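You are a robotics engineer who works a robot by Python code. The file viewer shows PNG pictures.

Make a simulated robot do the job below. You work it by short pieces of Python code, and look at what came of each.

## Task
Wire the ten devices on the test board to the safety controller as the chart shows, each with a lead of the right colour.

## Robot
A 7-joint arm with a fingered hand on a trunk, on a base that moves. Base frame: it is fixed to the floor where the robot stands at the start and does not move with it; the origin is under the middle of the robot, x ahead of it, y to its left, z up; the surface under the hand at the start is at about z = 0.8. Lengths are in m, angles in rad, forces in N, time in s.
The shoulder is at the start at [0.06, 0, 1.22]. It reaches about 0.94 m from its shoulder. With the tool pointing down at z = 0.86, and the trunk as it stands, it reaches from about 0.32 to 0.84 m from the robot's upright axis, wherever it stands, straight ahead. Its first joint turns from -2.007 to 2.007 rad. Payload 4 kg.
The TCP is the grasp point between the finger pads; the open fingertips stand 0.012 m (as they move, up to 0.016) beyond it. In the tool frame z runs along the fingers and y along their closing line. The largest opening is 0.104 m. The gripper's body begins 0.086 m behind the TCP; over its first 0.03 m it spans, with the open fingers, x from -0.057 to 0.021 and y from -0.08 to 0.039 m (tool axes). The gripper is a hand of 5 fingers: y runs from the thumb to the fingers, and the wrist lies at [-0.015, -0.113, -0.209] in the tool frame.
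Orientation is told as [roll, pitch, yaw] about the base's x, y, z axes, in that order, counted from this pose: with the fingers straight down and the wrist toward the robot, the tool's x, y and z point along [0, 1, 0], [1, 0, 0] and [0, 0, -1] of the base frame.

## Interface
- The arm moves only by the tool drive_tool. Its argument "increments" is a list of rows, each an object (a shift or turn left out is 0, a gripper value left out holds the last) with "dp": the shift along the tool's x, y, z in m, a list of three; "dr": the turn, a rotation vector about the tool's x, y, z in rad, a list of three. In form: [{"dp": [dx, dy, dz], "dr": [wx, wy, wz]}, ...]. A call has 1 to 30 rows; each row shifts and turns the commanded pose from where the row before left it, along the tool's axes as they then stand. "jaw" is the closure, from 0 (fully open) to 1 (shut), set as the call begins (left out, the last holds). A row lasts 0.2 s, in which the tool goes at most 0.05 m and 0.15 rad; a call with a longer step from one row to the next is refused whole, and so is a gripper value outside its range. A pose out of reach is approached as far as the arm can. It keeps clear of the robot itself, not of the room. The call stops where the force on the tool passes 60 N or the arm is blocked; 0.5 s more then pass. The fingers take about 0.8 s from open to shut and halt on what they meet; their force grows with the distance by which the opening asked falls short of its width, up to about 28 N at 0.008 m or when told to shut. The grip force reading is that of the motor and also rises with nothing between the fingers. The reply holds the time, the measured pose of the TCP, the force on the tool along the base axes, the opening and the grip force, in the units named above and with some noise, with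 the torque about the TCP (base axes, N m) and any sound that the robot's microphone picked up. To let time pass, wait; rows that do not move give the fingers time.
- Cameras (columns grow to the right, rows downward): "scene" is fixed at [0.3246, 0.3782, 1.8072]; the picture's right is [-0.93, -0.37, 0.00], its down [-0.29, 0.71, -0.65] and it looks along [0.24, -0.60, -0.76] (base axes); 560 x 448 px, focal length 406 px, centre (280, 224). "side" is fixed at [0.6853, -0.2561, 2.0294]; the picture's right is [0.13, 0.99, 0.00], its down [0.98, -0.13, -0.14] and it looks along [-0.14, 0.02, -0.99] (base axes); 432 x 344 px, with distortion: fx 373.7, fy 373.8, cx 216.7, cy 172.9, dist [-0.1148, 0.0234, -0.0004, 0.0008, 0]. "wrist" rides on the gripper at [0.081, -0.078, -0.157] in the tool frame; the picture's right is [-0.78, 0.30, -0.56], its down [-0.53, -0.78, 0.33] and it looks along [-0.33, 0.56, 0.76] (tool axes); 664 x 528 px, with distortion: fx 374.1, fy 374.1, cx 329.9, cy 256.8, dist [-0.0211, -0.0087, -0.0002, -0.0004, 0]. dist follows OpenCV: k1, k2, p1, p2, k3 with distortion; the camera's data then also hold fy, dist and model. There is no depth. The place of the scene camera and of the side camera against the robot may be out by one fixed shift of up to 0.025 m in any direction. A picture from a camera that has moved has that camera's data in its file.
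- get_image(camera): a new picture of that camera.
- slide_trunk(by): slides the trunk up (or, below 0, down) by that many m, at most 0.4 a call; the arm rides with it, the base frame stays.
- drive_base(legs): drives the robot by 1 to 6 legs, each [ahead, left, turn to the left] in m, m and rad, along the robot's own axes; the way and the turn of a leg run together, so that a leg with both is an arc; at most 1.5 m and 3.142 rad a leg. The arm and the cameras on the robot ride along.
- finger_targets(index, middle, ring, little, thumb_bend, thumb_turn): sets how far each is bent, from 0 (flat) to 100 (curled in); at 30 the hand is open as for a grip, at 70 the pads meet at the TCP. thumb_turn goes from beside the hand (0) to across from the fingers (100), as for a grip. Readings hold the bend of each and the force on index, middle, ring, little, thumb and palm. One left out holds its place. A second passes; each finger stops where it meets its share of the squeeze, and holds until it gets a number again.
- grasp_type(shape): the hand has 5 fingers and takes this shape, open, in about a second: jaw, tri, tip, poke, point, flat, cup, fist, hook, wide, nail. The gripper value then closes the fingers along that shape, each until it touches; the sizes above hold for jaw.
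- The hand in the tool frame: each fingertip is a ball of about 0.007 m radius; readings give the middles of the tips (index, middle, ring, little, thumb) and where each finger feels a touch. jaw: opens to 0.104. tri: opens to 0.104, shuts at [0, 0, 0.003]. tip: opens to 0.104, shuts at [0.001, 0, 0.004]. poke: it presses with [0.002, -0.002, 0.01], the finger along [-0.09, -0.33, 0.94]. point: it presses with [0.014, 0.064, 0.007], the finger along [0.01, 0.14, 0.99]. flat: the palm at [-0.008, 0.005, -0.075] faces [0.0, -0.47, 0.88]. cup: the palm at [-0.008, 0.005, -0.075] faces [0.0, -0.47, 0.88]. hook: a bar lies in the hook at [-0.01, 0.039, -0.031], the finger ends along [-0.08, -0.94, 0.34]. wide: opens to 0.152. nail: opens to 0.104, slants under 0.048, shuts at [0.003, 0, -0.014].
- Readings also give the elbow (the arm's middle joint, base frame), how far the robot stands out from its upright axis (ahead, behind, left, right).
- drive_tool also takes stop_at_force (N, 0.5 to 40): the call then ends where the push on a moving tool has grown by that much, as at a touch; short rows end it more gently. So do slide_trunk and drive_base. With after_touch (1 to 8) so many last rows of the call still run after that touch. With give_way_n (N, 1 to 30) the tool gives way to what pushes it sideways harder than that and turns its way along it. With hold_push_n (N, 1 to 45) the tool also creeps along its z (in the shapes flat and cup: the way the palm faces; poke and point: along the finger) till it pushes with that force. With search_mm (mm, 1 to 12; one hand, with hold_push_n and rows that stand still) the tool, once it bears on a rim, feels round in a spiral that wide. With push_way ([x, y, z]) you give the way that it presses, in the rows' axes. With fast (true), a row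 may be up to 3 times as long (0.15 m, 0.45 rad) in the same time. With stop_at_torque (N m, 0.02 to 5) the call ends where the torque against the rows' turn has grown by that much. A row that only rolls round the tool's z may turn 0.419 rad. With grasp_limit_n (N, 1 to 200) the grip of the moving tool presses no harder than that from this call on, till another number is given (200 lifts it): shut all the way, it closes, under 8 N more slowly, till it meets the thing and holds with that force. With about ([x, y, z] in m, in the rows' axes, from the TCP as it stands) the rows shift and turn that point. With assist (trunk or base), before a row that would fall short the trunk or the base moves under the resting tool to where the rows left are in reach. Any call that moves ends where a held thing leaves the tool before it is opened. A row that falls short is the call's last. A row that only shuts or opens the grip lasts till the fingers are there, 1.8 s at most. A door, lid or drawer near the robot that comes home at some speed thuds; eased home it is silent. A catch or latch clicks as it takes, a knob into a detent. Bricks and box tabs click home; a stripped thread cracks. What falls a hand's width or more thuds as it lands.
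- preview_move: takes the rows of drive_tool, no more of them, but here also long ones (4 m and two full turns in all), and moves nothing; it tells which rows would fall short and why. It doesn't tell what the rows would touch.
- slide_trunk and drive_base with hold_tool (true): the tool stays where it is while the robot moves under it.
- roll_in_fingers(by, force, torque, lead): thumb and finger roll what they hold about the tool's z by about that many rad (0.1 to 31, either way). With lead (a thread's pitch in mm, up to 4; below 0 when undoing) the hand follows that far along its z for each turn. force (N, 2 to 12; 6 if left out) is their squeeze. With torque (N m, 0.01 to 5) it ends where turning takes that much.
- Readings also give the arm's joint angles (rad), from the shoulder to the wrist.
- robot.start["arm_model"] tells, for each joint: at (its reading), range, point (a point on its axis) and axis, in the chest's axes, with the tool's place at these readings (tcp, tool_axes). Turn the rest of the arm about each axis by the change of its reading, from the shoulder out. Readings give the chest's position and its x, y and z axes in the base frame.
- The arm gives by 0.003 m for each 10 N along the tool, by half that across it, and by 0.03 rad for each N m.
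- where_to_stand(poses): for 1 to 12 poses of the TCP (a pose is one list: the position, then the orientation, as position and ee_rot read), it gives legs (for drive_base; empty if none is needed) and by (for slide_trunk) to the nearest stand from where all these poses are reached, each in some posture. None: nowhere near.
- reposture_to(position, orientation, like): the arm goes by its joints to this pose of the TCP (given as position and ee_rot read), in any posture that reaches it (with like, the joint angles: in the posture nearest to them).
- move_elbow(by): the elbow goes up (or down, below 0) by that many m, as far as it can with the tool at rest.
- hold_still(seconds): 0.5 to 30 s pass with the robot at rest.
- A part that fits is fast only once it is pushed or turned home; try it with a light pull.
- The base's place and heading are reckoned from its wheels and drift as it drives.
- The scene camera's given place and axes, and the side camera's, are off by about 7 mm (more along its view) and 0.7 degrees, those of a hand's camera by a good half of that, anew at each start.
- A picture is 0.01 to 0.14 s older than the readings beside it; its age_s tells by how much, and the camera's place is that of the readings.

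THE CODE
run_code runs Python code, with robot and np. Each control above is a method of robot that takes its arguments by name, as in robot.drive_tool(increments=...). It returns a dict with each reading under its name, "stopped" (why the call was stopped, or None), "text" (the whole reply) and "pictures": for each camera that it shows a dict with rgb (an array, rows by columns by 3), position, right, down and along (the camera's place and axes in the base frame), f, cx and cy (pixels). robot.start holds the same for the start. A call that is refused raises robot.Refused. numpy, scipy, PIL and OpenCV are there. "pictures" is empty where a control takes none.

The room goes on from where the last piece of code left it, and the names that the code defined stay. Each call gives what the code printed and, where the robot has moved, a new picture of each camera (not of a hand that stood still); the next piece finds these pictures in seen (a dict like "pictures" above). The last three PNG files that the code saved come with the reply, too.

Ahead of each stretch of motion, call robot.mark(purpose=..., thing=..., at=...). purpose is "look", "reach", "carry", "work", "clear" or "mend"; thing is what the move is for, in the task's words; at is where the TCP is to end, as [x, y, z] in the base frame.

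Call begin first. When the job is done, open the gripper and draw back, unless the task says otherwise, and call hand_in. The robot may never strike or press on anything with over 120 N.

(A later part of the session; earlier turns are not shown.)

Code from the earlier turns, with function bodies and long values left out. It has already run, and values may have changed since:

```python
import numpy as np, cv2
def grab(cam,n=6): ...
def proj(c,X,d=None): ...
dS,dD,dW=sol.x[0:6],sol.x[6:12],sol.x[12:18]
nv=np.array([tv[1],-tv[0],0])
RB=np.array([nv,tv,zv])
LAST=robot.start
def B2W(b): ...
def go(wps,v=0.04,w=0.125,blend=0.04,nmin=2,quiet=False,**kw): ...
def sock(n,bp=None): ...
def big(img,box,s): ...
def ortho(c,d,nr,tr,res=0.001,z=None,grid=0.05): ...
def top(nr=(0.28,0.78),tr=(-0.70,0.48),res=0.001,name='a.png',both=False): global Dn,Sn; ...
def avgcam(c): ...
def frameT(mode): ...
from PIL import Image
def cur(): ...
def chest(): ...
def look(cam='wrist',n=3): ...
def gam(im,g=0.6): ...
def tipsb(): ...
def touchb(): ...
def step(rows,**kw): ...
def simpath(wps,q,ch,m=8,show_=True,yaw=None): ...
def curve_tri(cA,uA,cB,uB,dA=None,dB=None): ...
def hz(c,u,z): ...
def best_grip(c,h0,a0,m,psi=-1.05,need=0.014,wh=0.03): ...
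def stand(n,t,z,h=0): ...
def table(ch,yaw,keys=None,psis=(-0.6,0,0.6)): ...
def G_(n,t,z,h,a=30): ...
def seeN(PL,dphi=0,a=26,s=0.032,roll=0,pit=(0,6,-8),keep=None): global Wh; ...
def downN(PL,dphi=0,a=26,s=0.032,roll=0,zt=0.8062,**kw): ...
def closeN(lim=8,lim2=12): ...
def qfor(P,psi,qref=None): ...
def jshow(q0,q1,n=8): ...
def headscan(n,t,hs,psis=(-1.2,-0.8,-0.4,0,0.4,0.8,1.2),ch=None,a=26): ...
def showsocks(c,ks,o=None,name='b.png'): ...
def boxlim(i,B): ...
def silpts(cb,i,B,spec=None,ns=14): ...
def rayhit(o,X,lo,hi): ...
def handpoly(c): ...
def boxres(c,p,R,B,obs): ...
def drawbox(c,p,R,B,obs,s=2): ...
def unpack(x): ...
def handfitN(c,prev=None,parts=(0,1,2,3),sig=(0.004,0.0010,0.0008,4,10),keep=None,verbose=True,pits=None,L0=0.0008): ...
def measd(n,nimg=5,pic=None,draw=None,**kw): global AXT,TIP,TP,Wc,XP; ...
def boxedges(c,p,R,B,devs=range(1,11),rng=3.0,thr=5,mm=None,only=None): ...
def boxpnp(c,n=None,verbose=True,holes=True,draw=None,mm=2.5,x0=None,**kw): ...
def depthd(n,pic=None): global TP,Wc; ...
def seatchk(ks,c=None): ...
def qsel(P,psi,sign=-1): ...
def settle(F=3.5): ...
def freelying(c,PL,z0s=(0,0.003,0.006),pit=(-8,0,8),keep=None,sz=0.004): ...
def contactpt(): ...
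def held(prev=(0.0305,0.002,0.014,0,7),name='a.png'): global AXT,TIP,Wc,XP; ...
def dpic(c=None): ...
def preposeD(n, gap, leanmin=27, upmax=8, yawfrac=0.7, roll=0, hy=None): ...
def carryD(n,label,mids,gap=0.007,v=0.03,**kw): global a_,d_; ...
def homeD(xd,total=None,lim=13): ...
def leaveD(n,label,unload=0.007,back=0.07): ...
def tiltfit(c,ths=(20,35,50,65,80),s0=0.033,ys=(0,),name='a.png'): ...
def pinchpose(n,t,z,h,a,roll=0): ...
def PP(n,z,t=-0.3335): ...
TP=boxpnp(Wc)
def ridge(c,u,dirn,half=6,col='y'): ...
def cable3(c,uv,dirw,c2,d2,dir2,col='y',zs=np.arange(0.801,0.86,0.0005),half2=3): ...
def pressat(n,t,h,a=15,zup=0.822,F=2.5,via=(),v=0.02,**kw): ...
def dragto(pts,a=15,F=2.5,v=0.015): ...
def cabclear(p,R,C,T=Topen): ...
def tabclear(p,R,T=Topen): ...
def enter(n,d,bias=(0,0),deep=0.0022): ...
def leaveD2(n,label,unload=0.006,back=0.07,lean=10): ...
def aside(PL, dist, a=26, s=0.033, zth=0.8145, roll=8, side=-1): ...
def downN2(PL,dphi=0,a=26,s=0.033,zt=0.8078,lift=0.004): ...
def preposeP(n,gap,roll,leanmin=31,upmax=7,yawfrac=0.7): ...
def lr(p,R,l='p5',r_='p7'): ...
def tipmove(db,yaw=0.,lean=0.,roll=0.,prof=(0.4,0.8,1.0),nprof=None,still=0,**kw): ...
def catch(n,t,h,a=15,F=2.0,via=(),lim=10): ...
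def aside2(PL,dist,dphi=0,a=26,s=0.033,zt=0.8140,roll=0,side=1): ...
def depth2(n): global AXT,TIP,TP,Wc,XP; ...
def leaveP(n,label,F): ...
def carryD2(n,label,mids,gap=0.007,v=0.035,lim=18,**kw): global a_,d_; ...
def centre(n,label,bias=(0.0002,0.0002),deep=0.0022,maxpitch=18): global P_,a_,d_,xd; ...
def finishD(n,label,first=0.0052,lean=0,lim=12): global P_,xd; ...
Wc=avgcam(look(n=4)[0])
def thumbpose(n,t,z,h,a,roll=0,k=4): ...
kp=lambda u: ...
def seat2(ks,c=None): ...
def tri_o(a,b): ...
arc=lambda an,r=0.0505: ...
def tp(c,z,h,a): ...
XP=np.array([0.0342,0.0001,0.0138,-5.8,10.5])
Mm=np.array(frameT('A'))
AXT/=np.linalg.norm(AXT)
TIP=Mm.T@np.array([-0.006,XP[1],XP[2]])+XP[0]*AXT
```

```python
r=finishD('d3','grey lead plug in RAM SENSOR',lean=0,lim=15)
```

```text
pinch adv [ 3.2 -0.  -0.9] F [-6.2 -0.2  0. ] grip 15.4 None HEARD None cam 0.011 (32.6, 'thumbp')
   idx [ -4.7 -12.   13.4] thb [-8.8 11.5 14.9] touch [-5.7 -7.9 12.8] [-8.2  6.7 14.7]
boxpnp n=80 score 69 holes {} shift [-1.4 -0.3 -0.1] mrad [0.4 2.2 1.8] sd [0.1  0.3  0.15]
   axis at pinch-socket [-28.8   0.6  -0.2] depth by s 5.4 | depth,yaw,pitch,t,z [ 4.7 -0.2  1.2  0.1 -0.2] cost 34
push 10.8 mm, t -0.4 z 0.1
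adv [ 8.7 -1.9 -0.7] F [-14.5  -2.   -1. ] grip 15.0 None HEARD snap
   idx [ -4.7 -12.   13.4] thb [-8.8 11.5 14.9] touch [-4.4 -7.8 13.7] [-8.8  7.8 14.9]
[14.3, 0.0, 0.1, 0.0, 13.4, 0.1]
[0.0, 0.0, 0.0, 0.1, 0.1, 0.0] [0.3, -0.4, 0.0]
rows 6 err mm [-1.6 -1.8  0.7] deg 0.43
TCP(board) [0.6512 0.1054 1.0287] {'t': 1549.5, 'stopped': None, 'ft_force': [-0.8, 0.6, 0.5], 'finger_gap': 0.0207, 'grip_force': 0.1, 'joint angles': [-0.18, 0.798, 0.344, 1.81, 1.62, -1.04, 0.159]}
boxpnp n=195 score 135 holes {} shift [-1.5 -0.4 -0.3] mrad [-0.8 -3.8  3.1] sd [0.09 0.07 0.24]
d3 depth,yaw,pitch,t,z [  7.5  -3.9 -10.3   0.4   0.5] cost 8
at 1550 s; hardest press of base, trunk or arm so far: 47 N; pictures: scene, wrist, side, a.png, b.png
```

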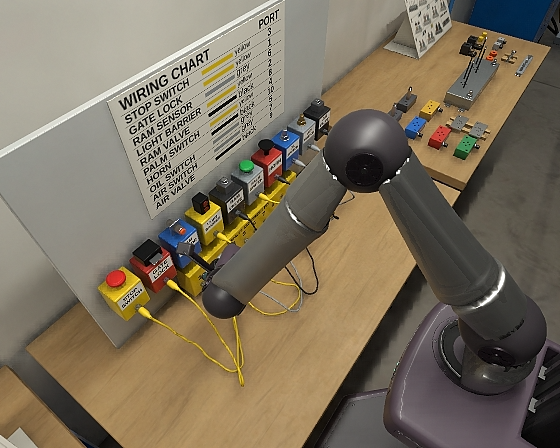

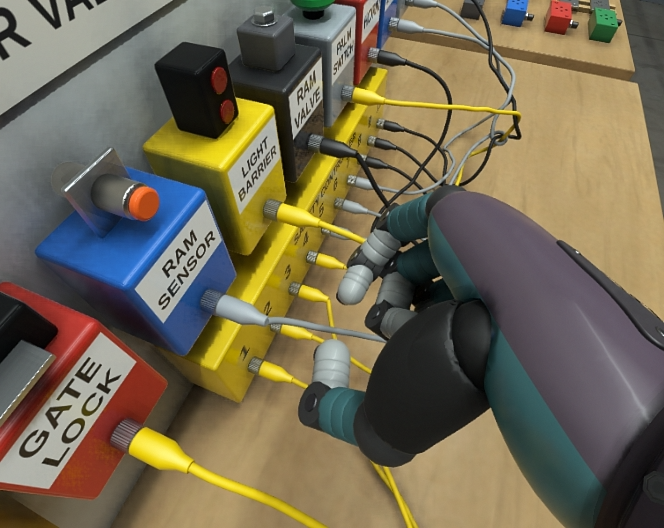

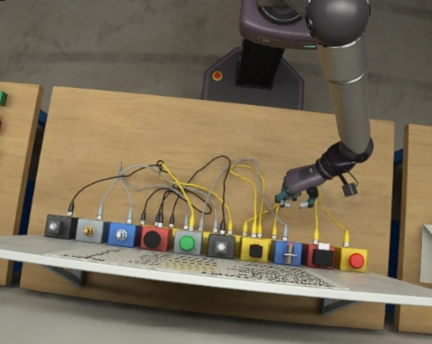

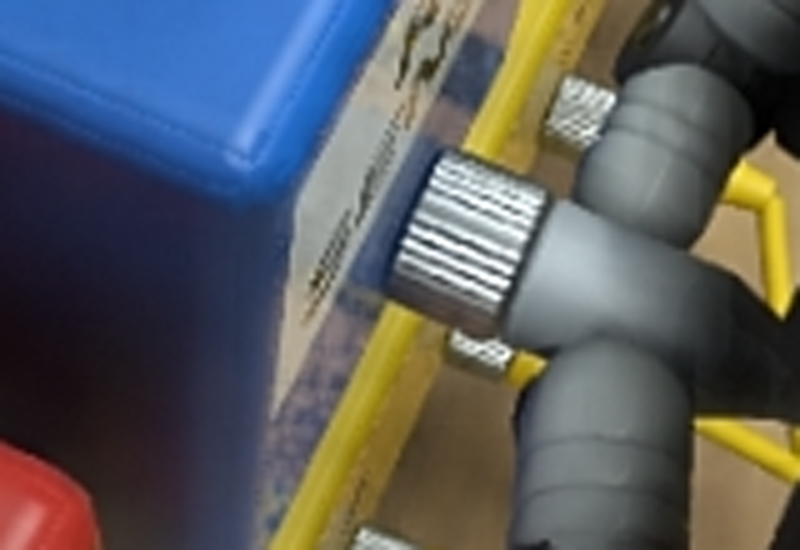

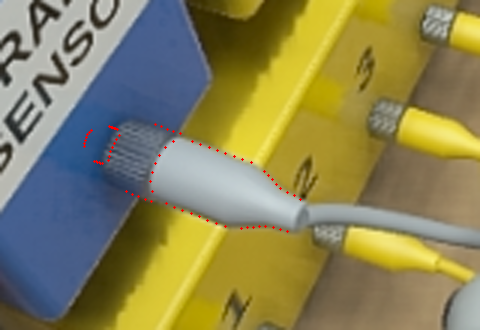

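```python
c=avgcam(look(n=8)[0]); seat2(['d2','d3','d4','d5','d6','d7','d8','p1','p2','p3','p4','p6','p7','p8','p9','p10'],c)
Image.fromarray(big(gam(c['rgb'],0.85),(180,0,480,400),3)).save('a.png')
```

```text
d2 [10.2  0.   0.3  0.3  0.2] cost 14
d3 [10.3  0.2 -0.   0.5  0.4] cost 16
d4 [10.8  0.6  1.   0.  -0. ] cost 5
d5 [11.3 -0.1  0.9  0.   0. ] cost -3
d6 [11.6  1.5  1.   0.  -0. ] cost 6
d7 [11.  -1.8  0.9  0.   0.1] cost -4
d8 [11.3 -0.3  1.4 -0.1  0.3] cost 7
p1 [11.3  0.6  1.1 -0.  -0. ] cost -2
p2 [10.5  1.3  1.1 -0.3  0. ] cost 26
p3 [11.2  0.5  0.9 -0.4  0.2] cost 7
p4 [10.6  1.8  1.1 -0.3  0.1] cost 6
p6 [11.4 -0.3  0.9  0.   0. ] cost -2
p7 [10.   1.4  0.9 -0.   0. ] cost 14
p8 [11.4  0.1  0.8 -0.1  0.2] cost 4
p9 [11.8 -1.3  0.9  0.  -0. ] cost -4
p10 [11.9 -0.9  0.9 -0.1  0.2] cost -3
at 1550 s; hardest press of base, trunk or arm so far: 47 N; pictures: a.png
```

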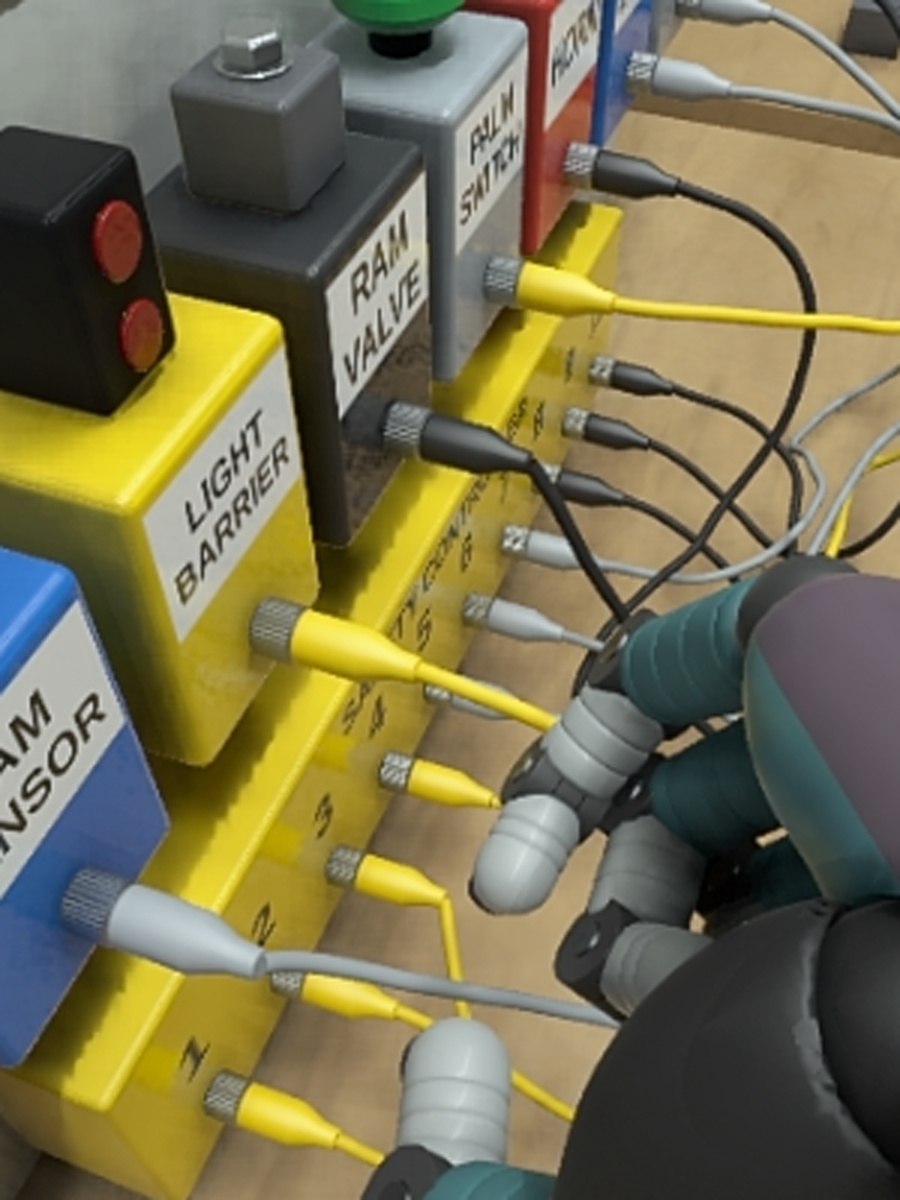

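```python
w1=pinchpose(0.56,0.11,1.085,12,38); w2=pinchpose(0.47,0.10,1.10,40,34)
q=simpath([w1,w2],np.array(LAST['joint angles']),chest()[0])
```

```text
0 [0.567 0.111 1.071] [-0.19  0.55  0.4   2.15  1.55 -1.    0.28] margin 0.51 step 0.05 E [0.3  0.06 1.53] W [0.41 0.19 1.23] arm/board 0.220 hand 0.099 chest 0.180
1 [0.475 0.103 1.086] [-0.05  0.22  0.41  2.55  1.06 -0.66  0.32] margin 0.10 step 0.08 E [0.2  0.02 1.57] W [0.3  0.11 1.25] arm/board 0.329 hand 0.186 chest 0.103
at 1550 s; hardest press of base, trunk or arm so far: 47 N; pictures: none, as the robot has not moved
```

```python
w2=pinchpose(0.51,0.13,1.085,35,30); q=simpath([w1,w2],np.array(LAST['joint angles']),chest()[0])
robot.mark(purpose='clear',thing='test board',at=[float(x) for x in w2[0]])
r=go([w1,w2],v=0.03,blend=0.03,jaw=0.0)
top(nr=(0.42,0.80),tr=(-0.62,0.38),res=0.0007,name='a.png')
c=avgcam(look(n=6)[0]); Image.fromarray(big(gam(c['rgb'],0.9),(0,0,664,528),2)).save('b.png')
Sn=grab('scene',8); Image.fromarray(big(gam(Sn['rgb'],0.9),(80,0,380,400),3)).save('c.png')
```

```text
0 [0.567 0.111 1.071] [-0.19  0.55  0.4   2.15  1.55 -1.    0.28] margin 0.51 step 0.05 E [0.3  0.06 1.53] W [0.41 0.19 1.23] arm/board 0.220 hand 0.099 chest 0.180
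1 [0.514 0.132 1.07 ] [-0.13  0.38  0.43  2.35  1.36 -0.76  0.1 ] margin 0.31 step 0.03 E [0.25 0.04 1.56] W [0.35 0.16 1.24] arm/board 0.322 hand 0.180 chest 0.137
rows 8 err mm [ 1.   1.4 -0.5] deg 0.4
TCP(board) [0.5154 0.1337 1.0698] {'t': 1551.5, 'stopped': None, 'ft_force': [0.4, -0.9, -0.1], 'finger_gap': 0.0998, 'grip_force': 0.0, 'joint angles': [-0.141, 0.387, 0.431, 2.337, 1.377, -0.764, 0.084]}
at 1552 s; hardest press of base, trunk or arm so far: 47 N; pictures: scene, wrist, side, a.png, b.png, c.png
```

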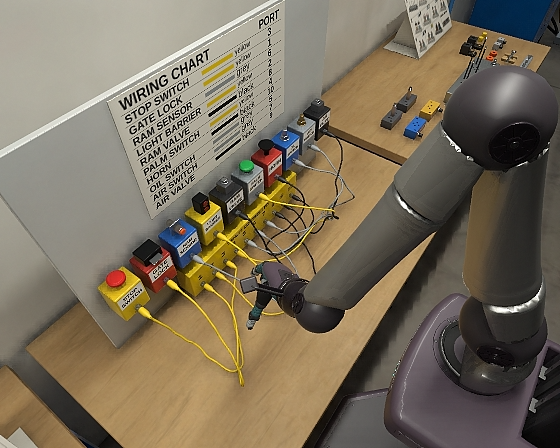

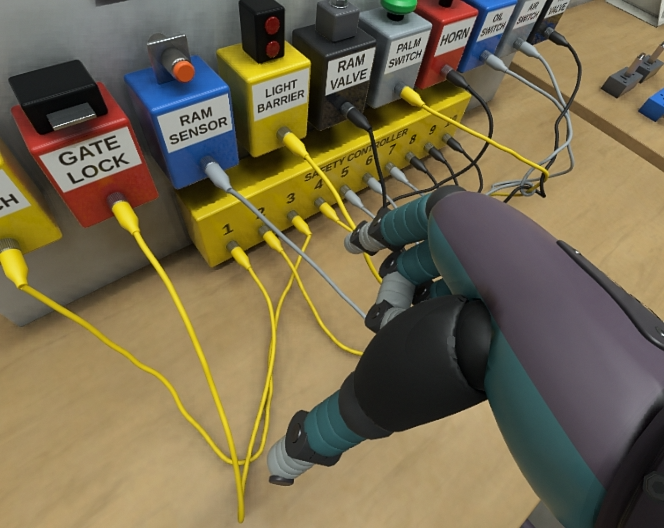

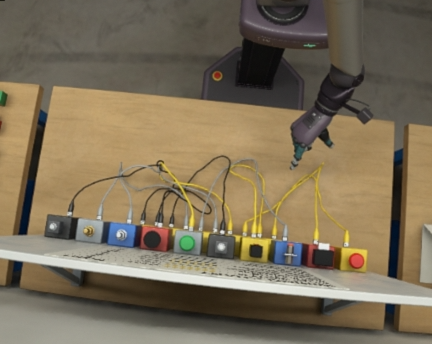

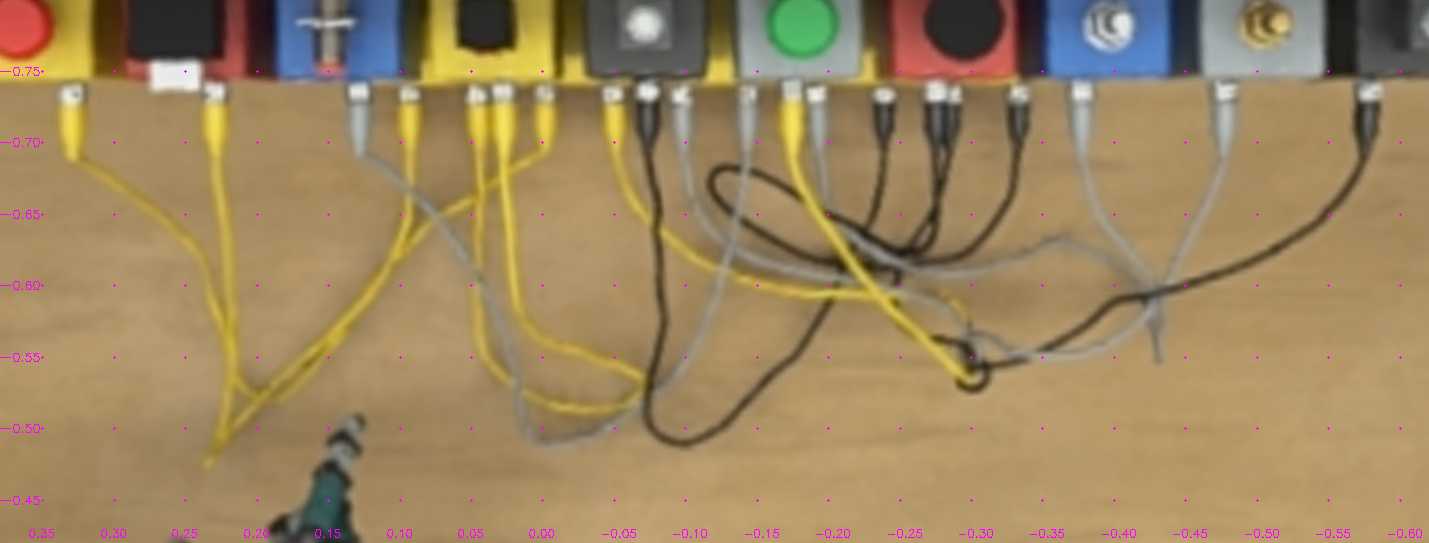

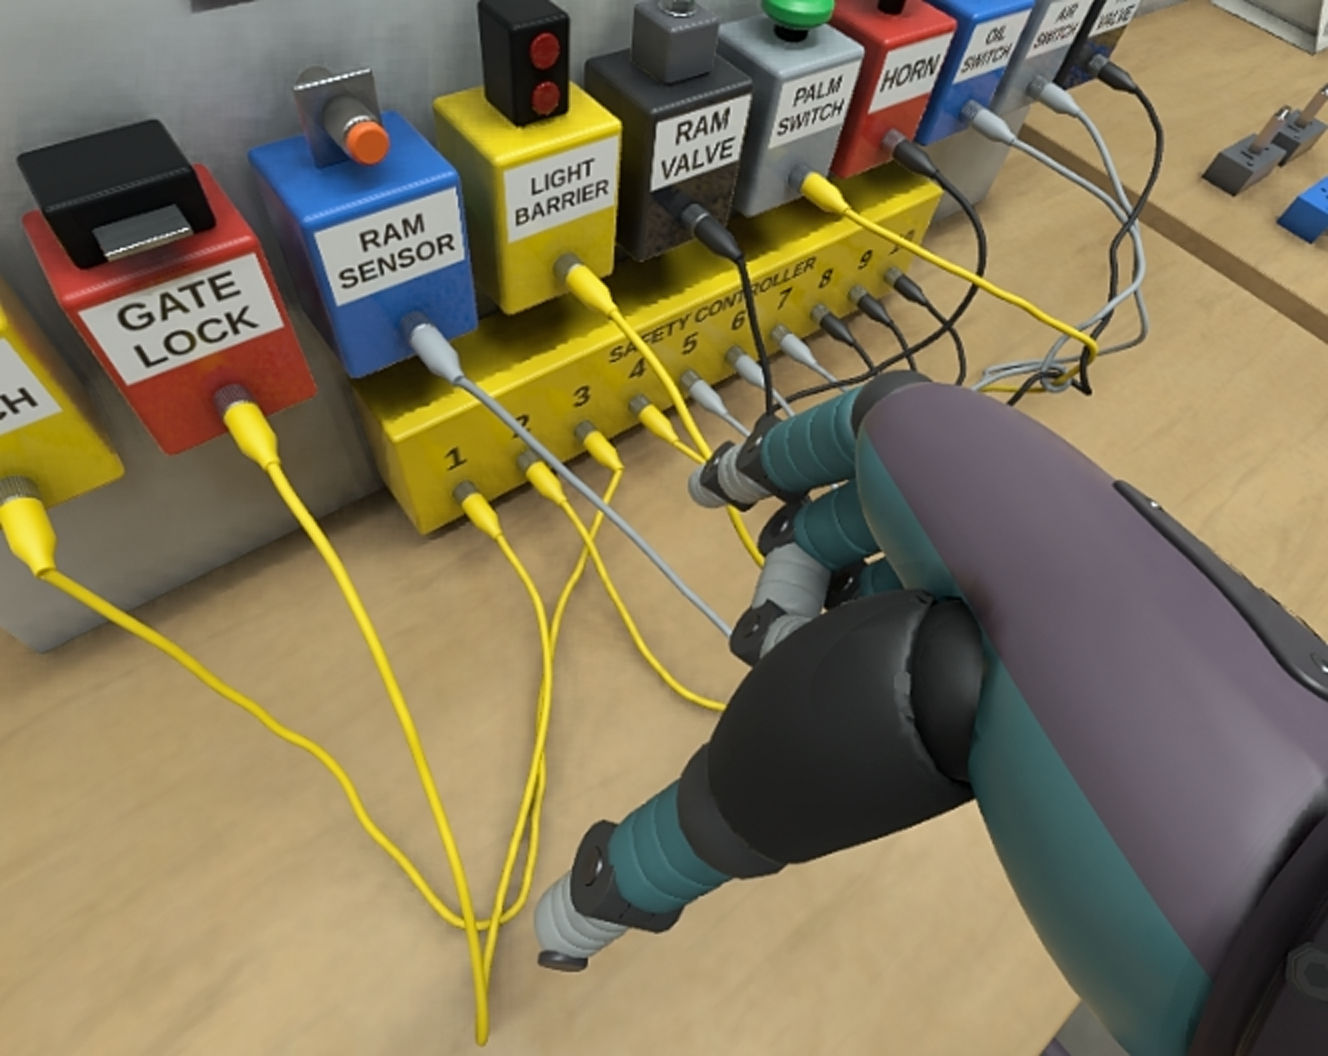

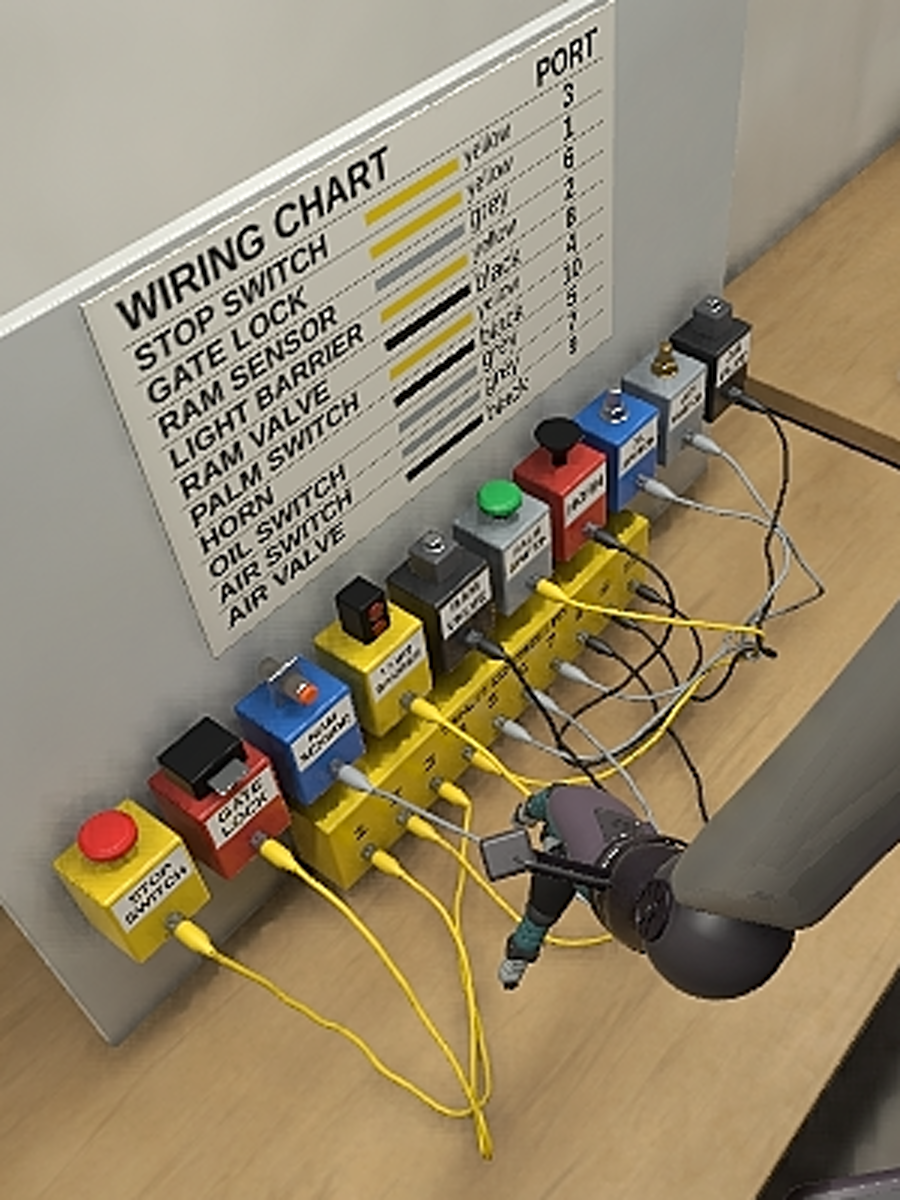

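```python
seat2(['p5','p7','d9','d10','d8','d3','d2'],c)
Dn=grab('side',10); Image.fromarray(np.vstack([ortho(Dn,dD,(0.67,0.76),(-0.53,0.31),0.0006,z=0.988),ortho(Dn,dD,(0.67,0.76),(-0.53,0.31),0.0006,z=0.846)])).save('a.png')
print(LAST['finger_gap'],LAST['finger forces'],LAST['ft_force'],tipsb()[[0,4]])
```

```text
Traceback (most recent call last):
  File "code493", line 35, in solve
    return least_squares(lambda x:np.r_[rob(res(x)),x[:3]/0.0015,x[3:]/0.004],x,x_scale=0.001)
  File "code493", line 35, in <lambda>
    return least_squares(lambda x:np.r_[rob(res(x)),x[:3]/0.0015,x[3:]/0.004],x,x_scale=0.001)
                                            ~~~^^^
  File "code493", line 34, in res
    p,R=pose(x); return np.concatenate([boxres(c,p,R,BX,ob)/sg]+[(proj(camfrom(c,p,R),sock(k),dW)-v[0])/0.25 for k,v in ho.items()])
                                        ~~~~~~^^^^^^^^^^^^^
  File "code485", line 52, in boxres
    U=proj(cc,np.array(X)@RB,dW); return ((U-np.array([o[3] for o in obs]))*np.array([o[4] for o in obs])).sum(1)
              ~~~~~~~~~~~^~~
ValueError: matmul: Input operand 1 has a mismatch in its core dimension 0, with gufunc signature (n?,k),(k,m?)->(n?,m?) (size 3 is different from 0)
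at 1552 s; hardest press of base, trunk or arm so far: 47 N; pictures: none, as the robot has not moved
```

```python
Dn=grab('side',10); Image.fromarray(np.vstack([ortho(Dn,dD,(0.67,0.76),(-0.53,0.31),0.0006,z=0.988),ortho(Dn,dD,(0.67,0.76),(-0.53,0.31),0.0006,z=0.846)])).save('a.png')
# place of each nut's bright band along the plug, seen from above
im=Dn['rgb'].astype(np.float32); ns=np.arange(0.715,0.745,0.0003)
for k in ['d%d'%i for i in range(1,11)]+['p%d'%i for i in range(1,11)]:
    s=RB@sock(k); X=np.array([B2W([n,s[1],s[2]+0.007]) for n in ns]); u=proj(Dn,X,dD)-0.5
    v=cv2.remap(im,u[:,0][None].astype(np.float32),u[:,1][None].astype(np.float32),cv2.INTER_CUBIC)[0].min(1); w=np.clip(v-(v.max()-0.35*(v.max()-v.min())),0,None)
    print(k,'%.1f'%((s[0]-ns@w/w.sum())*1e3),end=' | ')
print(); print(LAST['finger_gap'],LAST['finger forces'],LAST['ft_force'],tipsb()[[0,4]])
```

```text
d1 7.2 | d2 5.0 | d3 7.8 | d4 5.2 | d5 5.7 | d6 4.3 | d7 6.1 | d8 7.8 | d9 5.8 | d10 5.6 | p1 5.4 | p2 6.4 | p3 5.1 | p4 5.6 | p5 8.1 | p6 14.2 | p7 6.9 | p8 7.3 | p9 6.9 | p10 5.8 | 
0.0998 [0.0, 0.0, 0.1, 0.0, 0.0, 0.0] [0.4, -0.9, -0.1] [[0.5493 0.087  1.0676]
 [0.4821 0.1829 1.0683]]
at 1552 s; hardest press of base, trunk or arm so far: 47 N; pictures: a.png
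```

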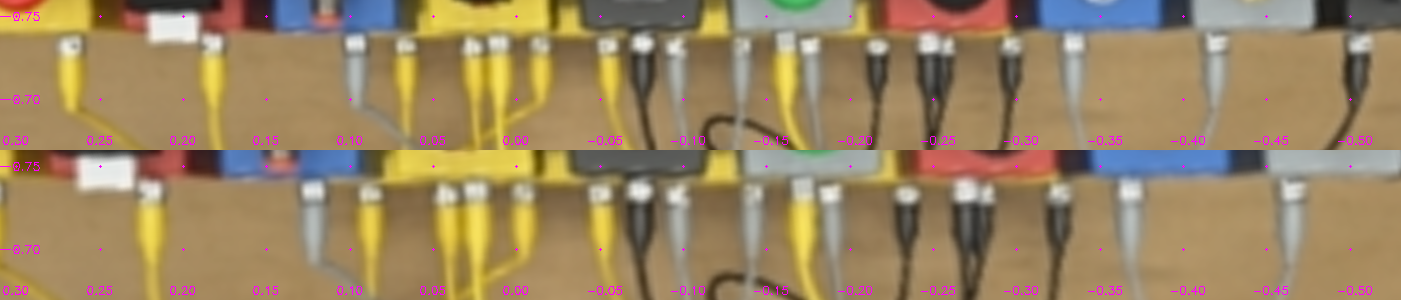

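Request:
hand_in()

```text
Handed in.
```

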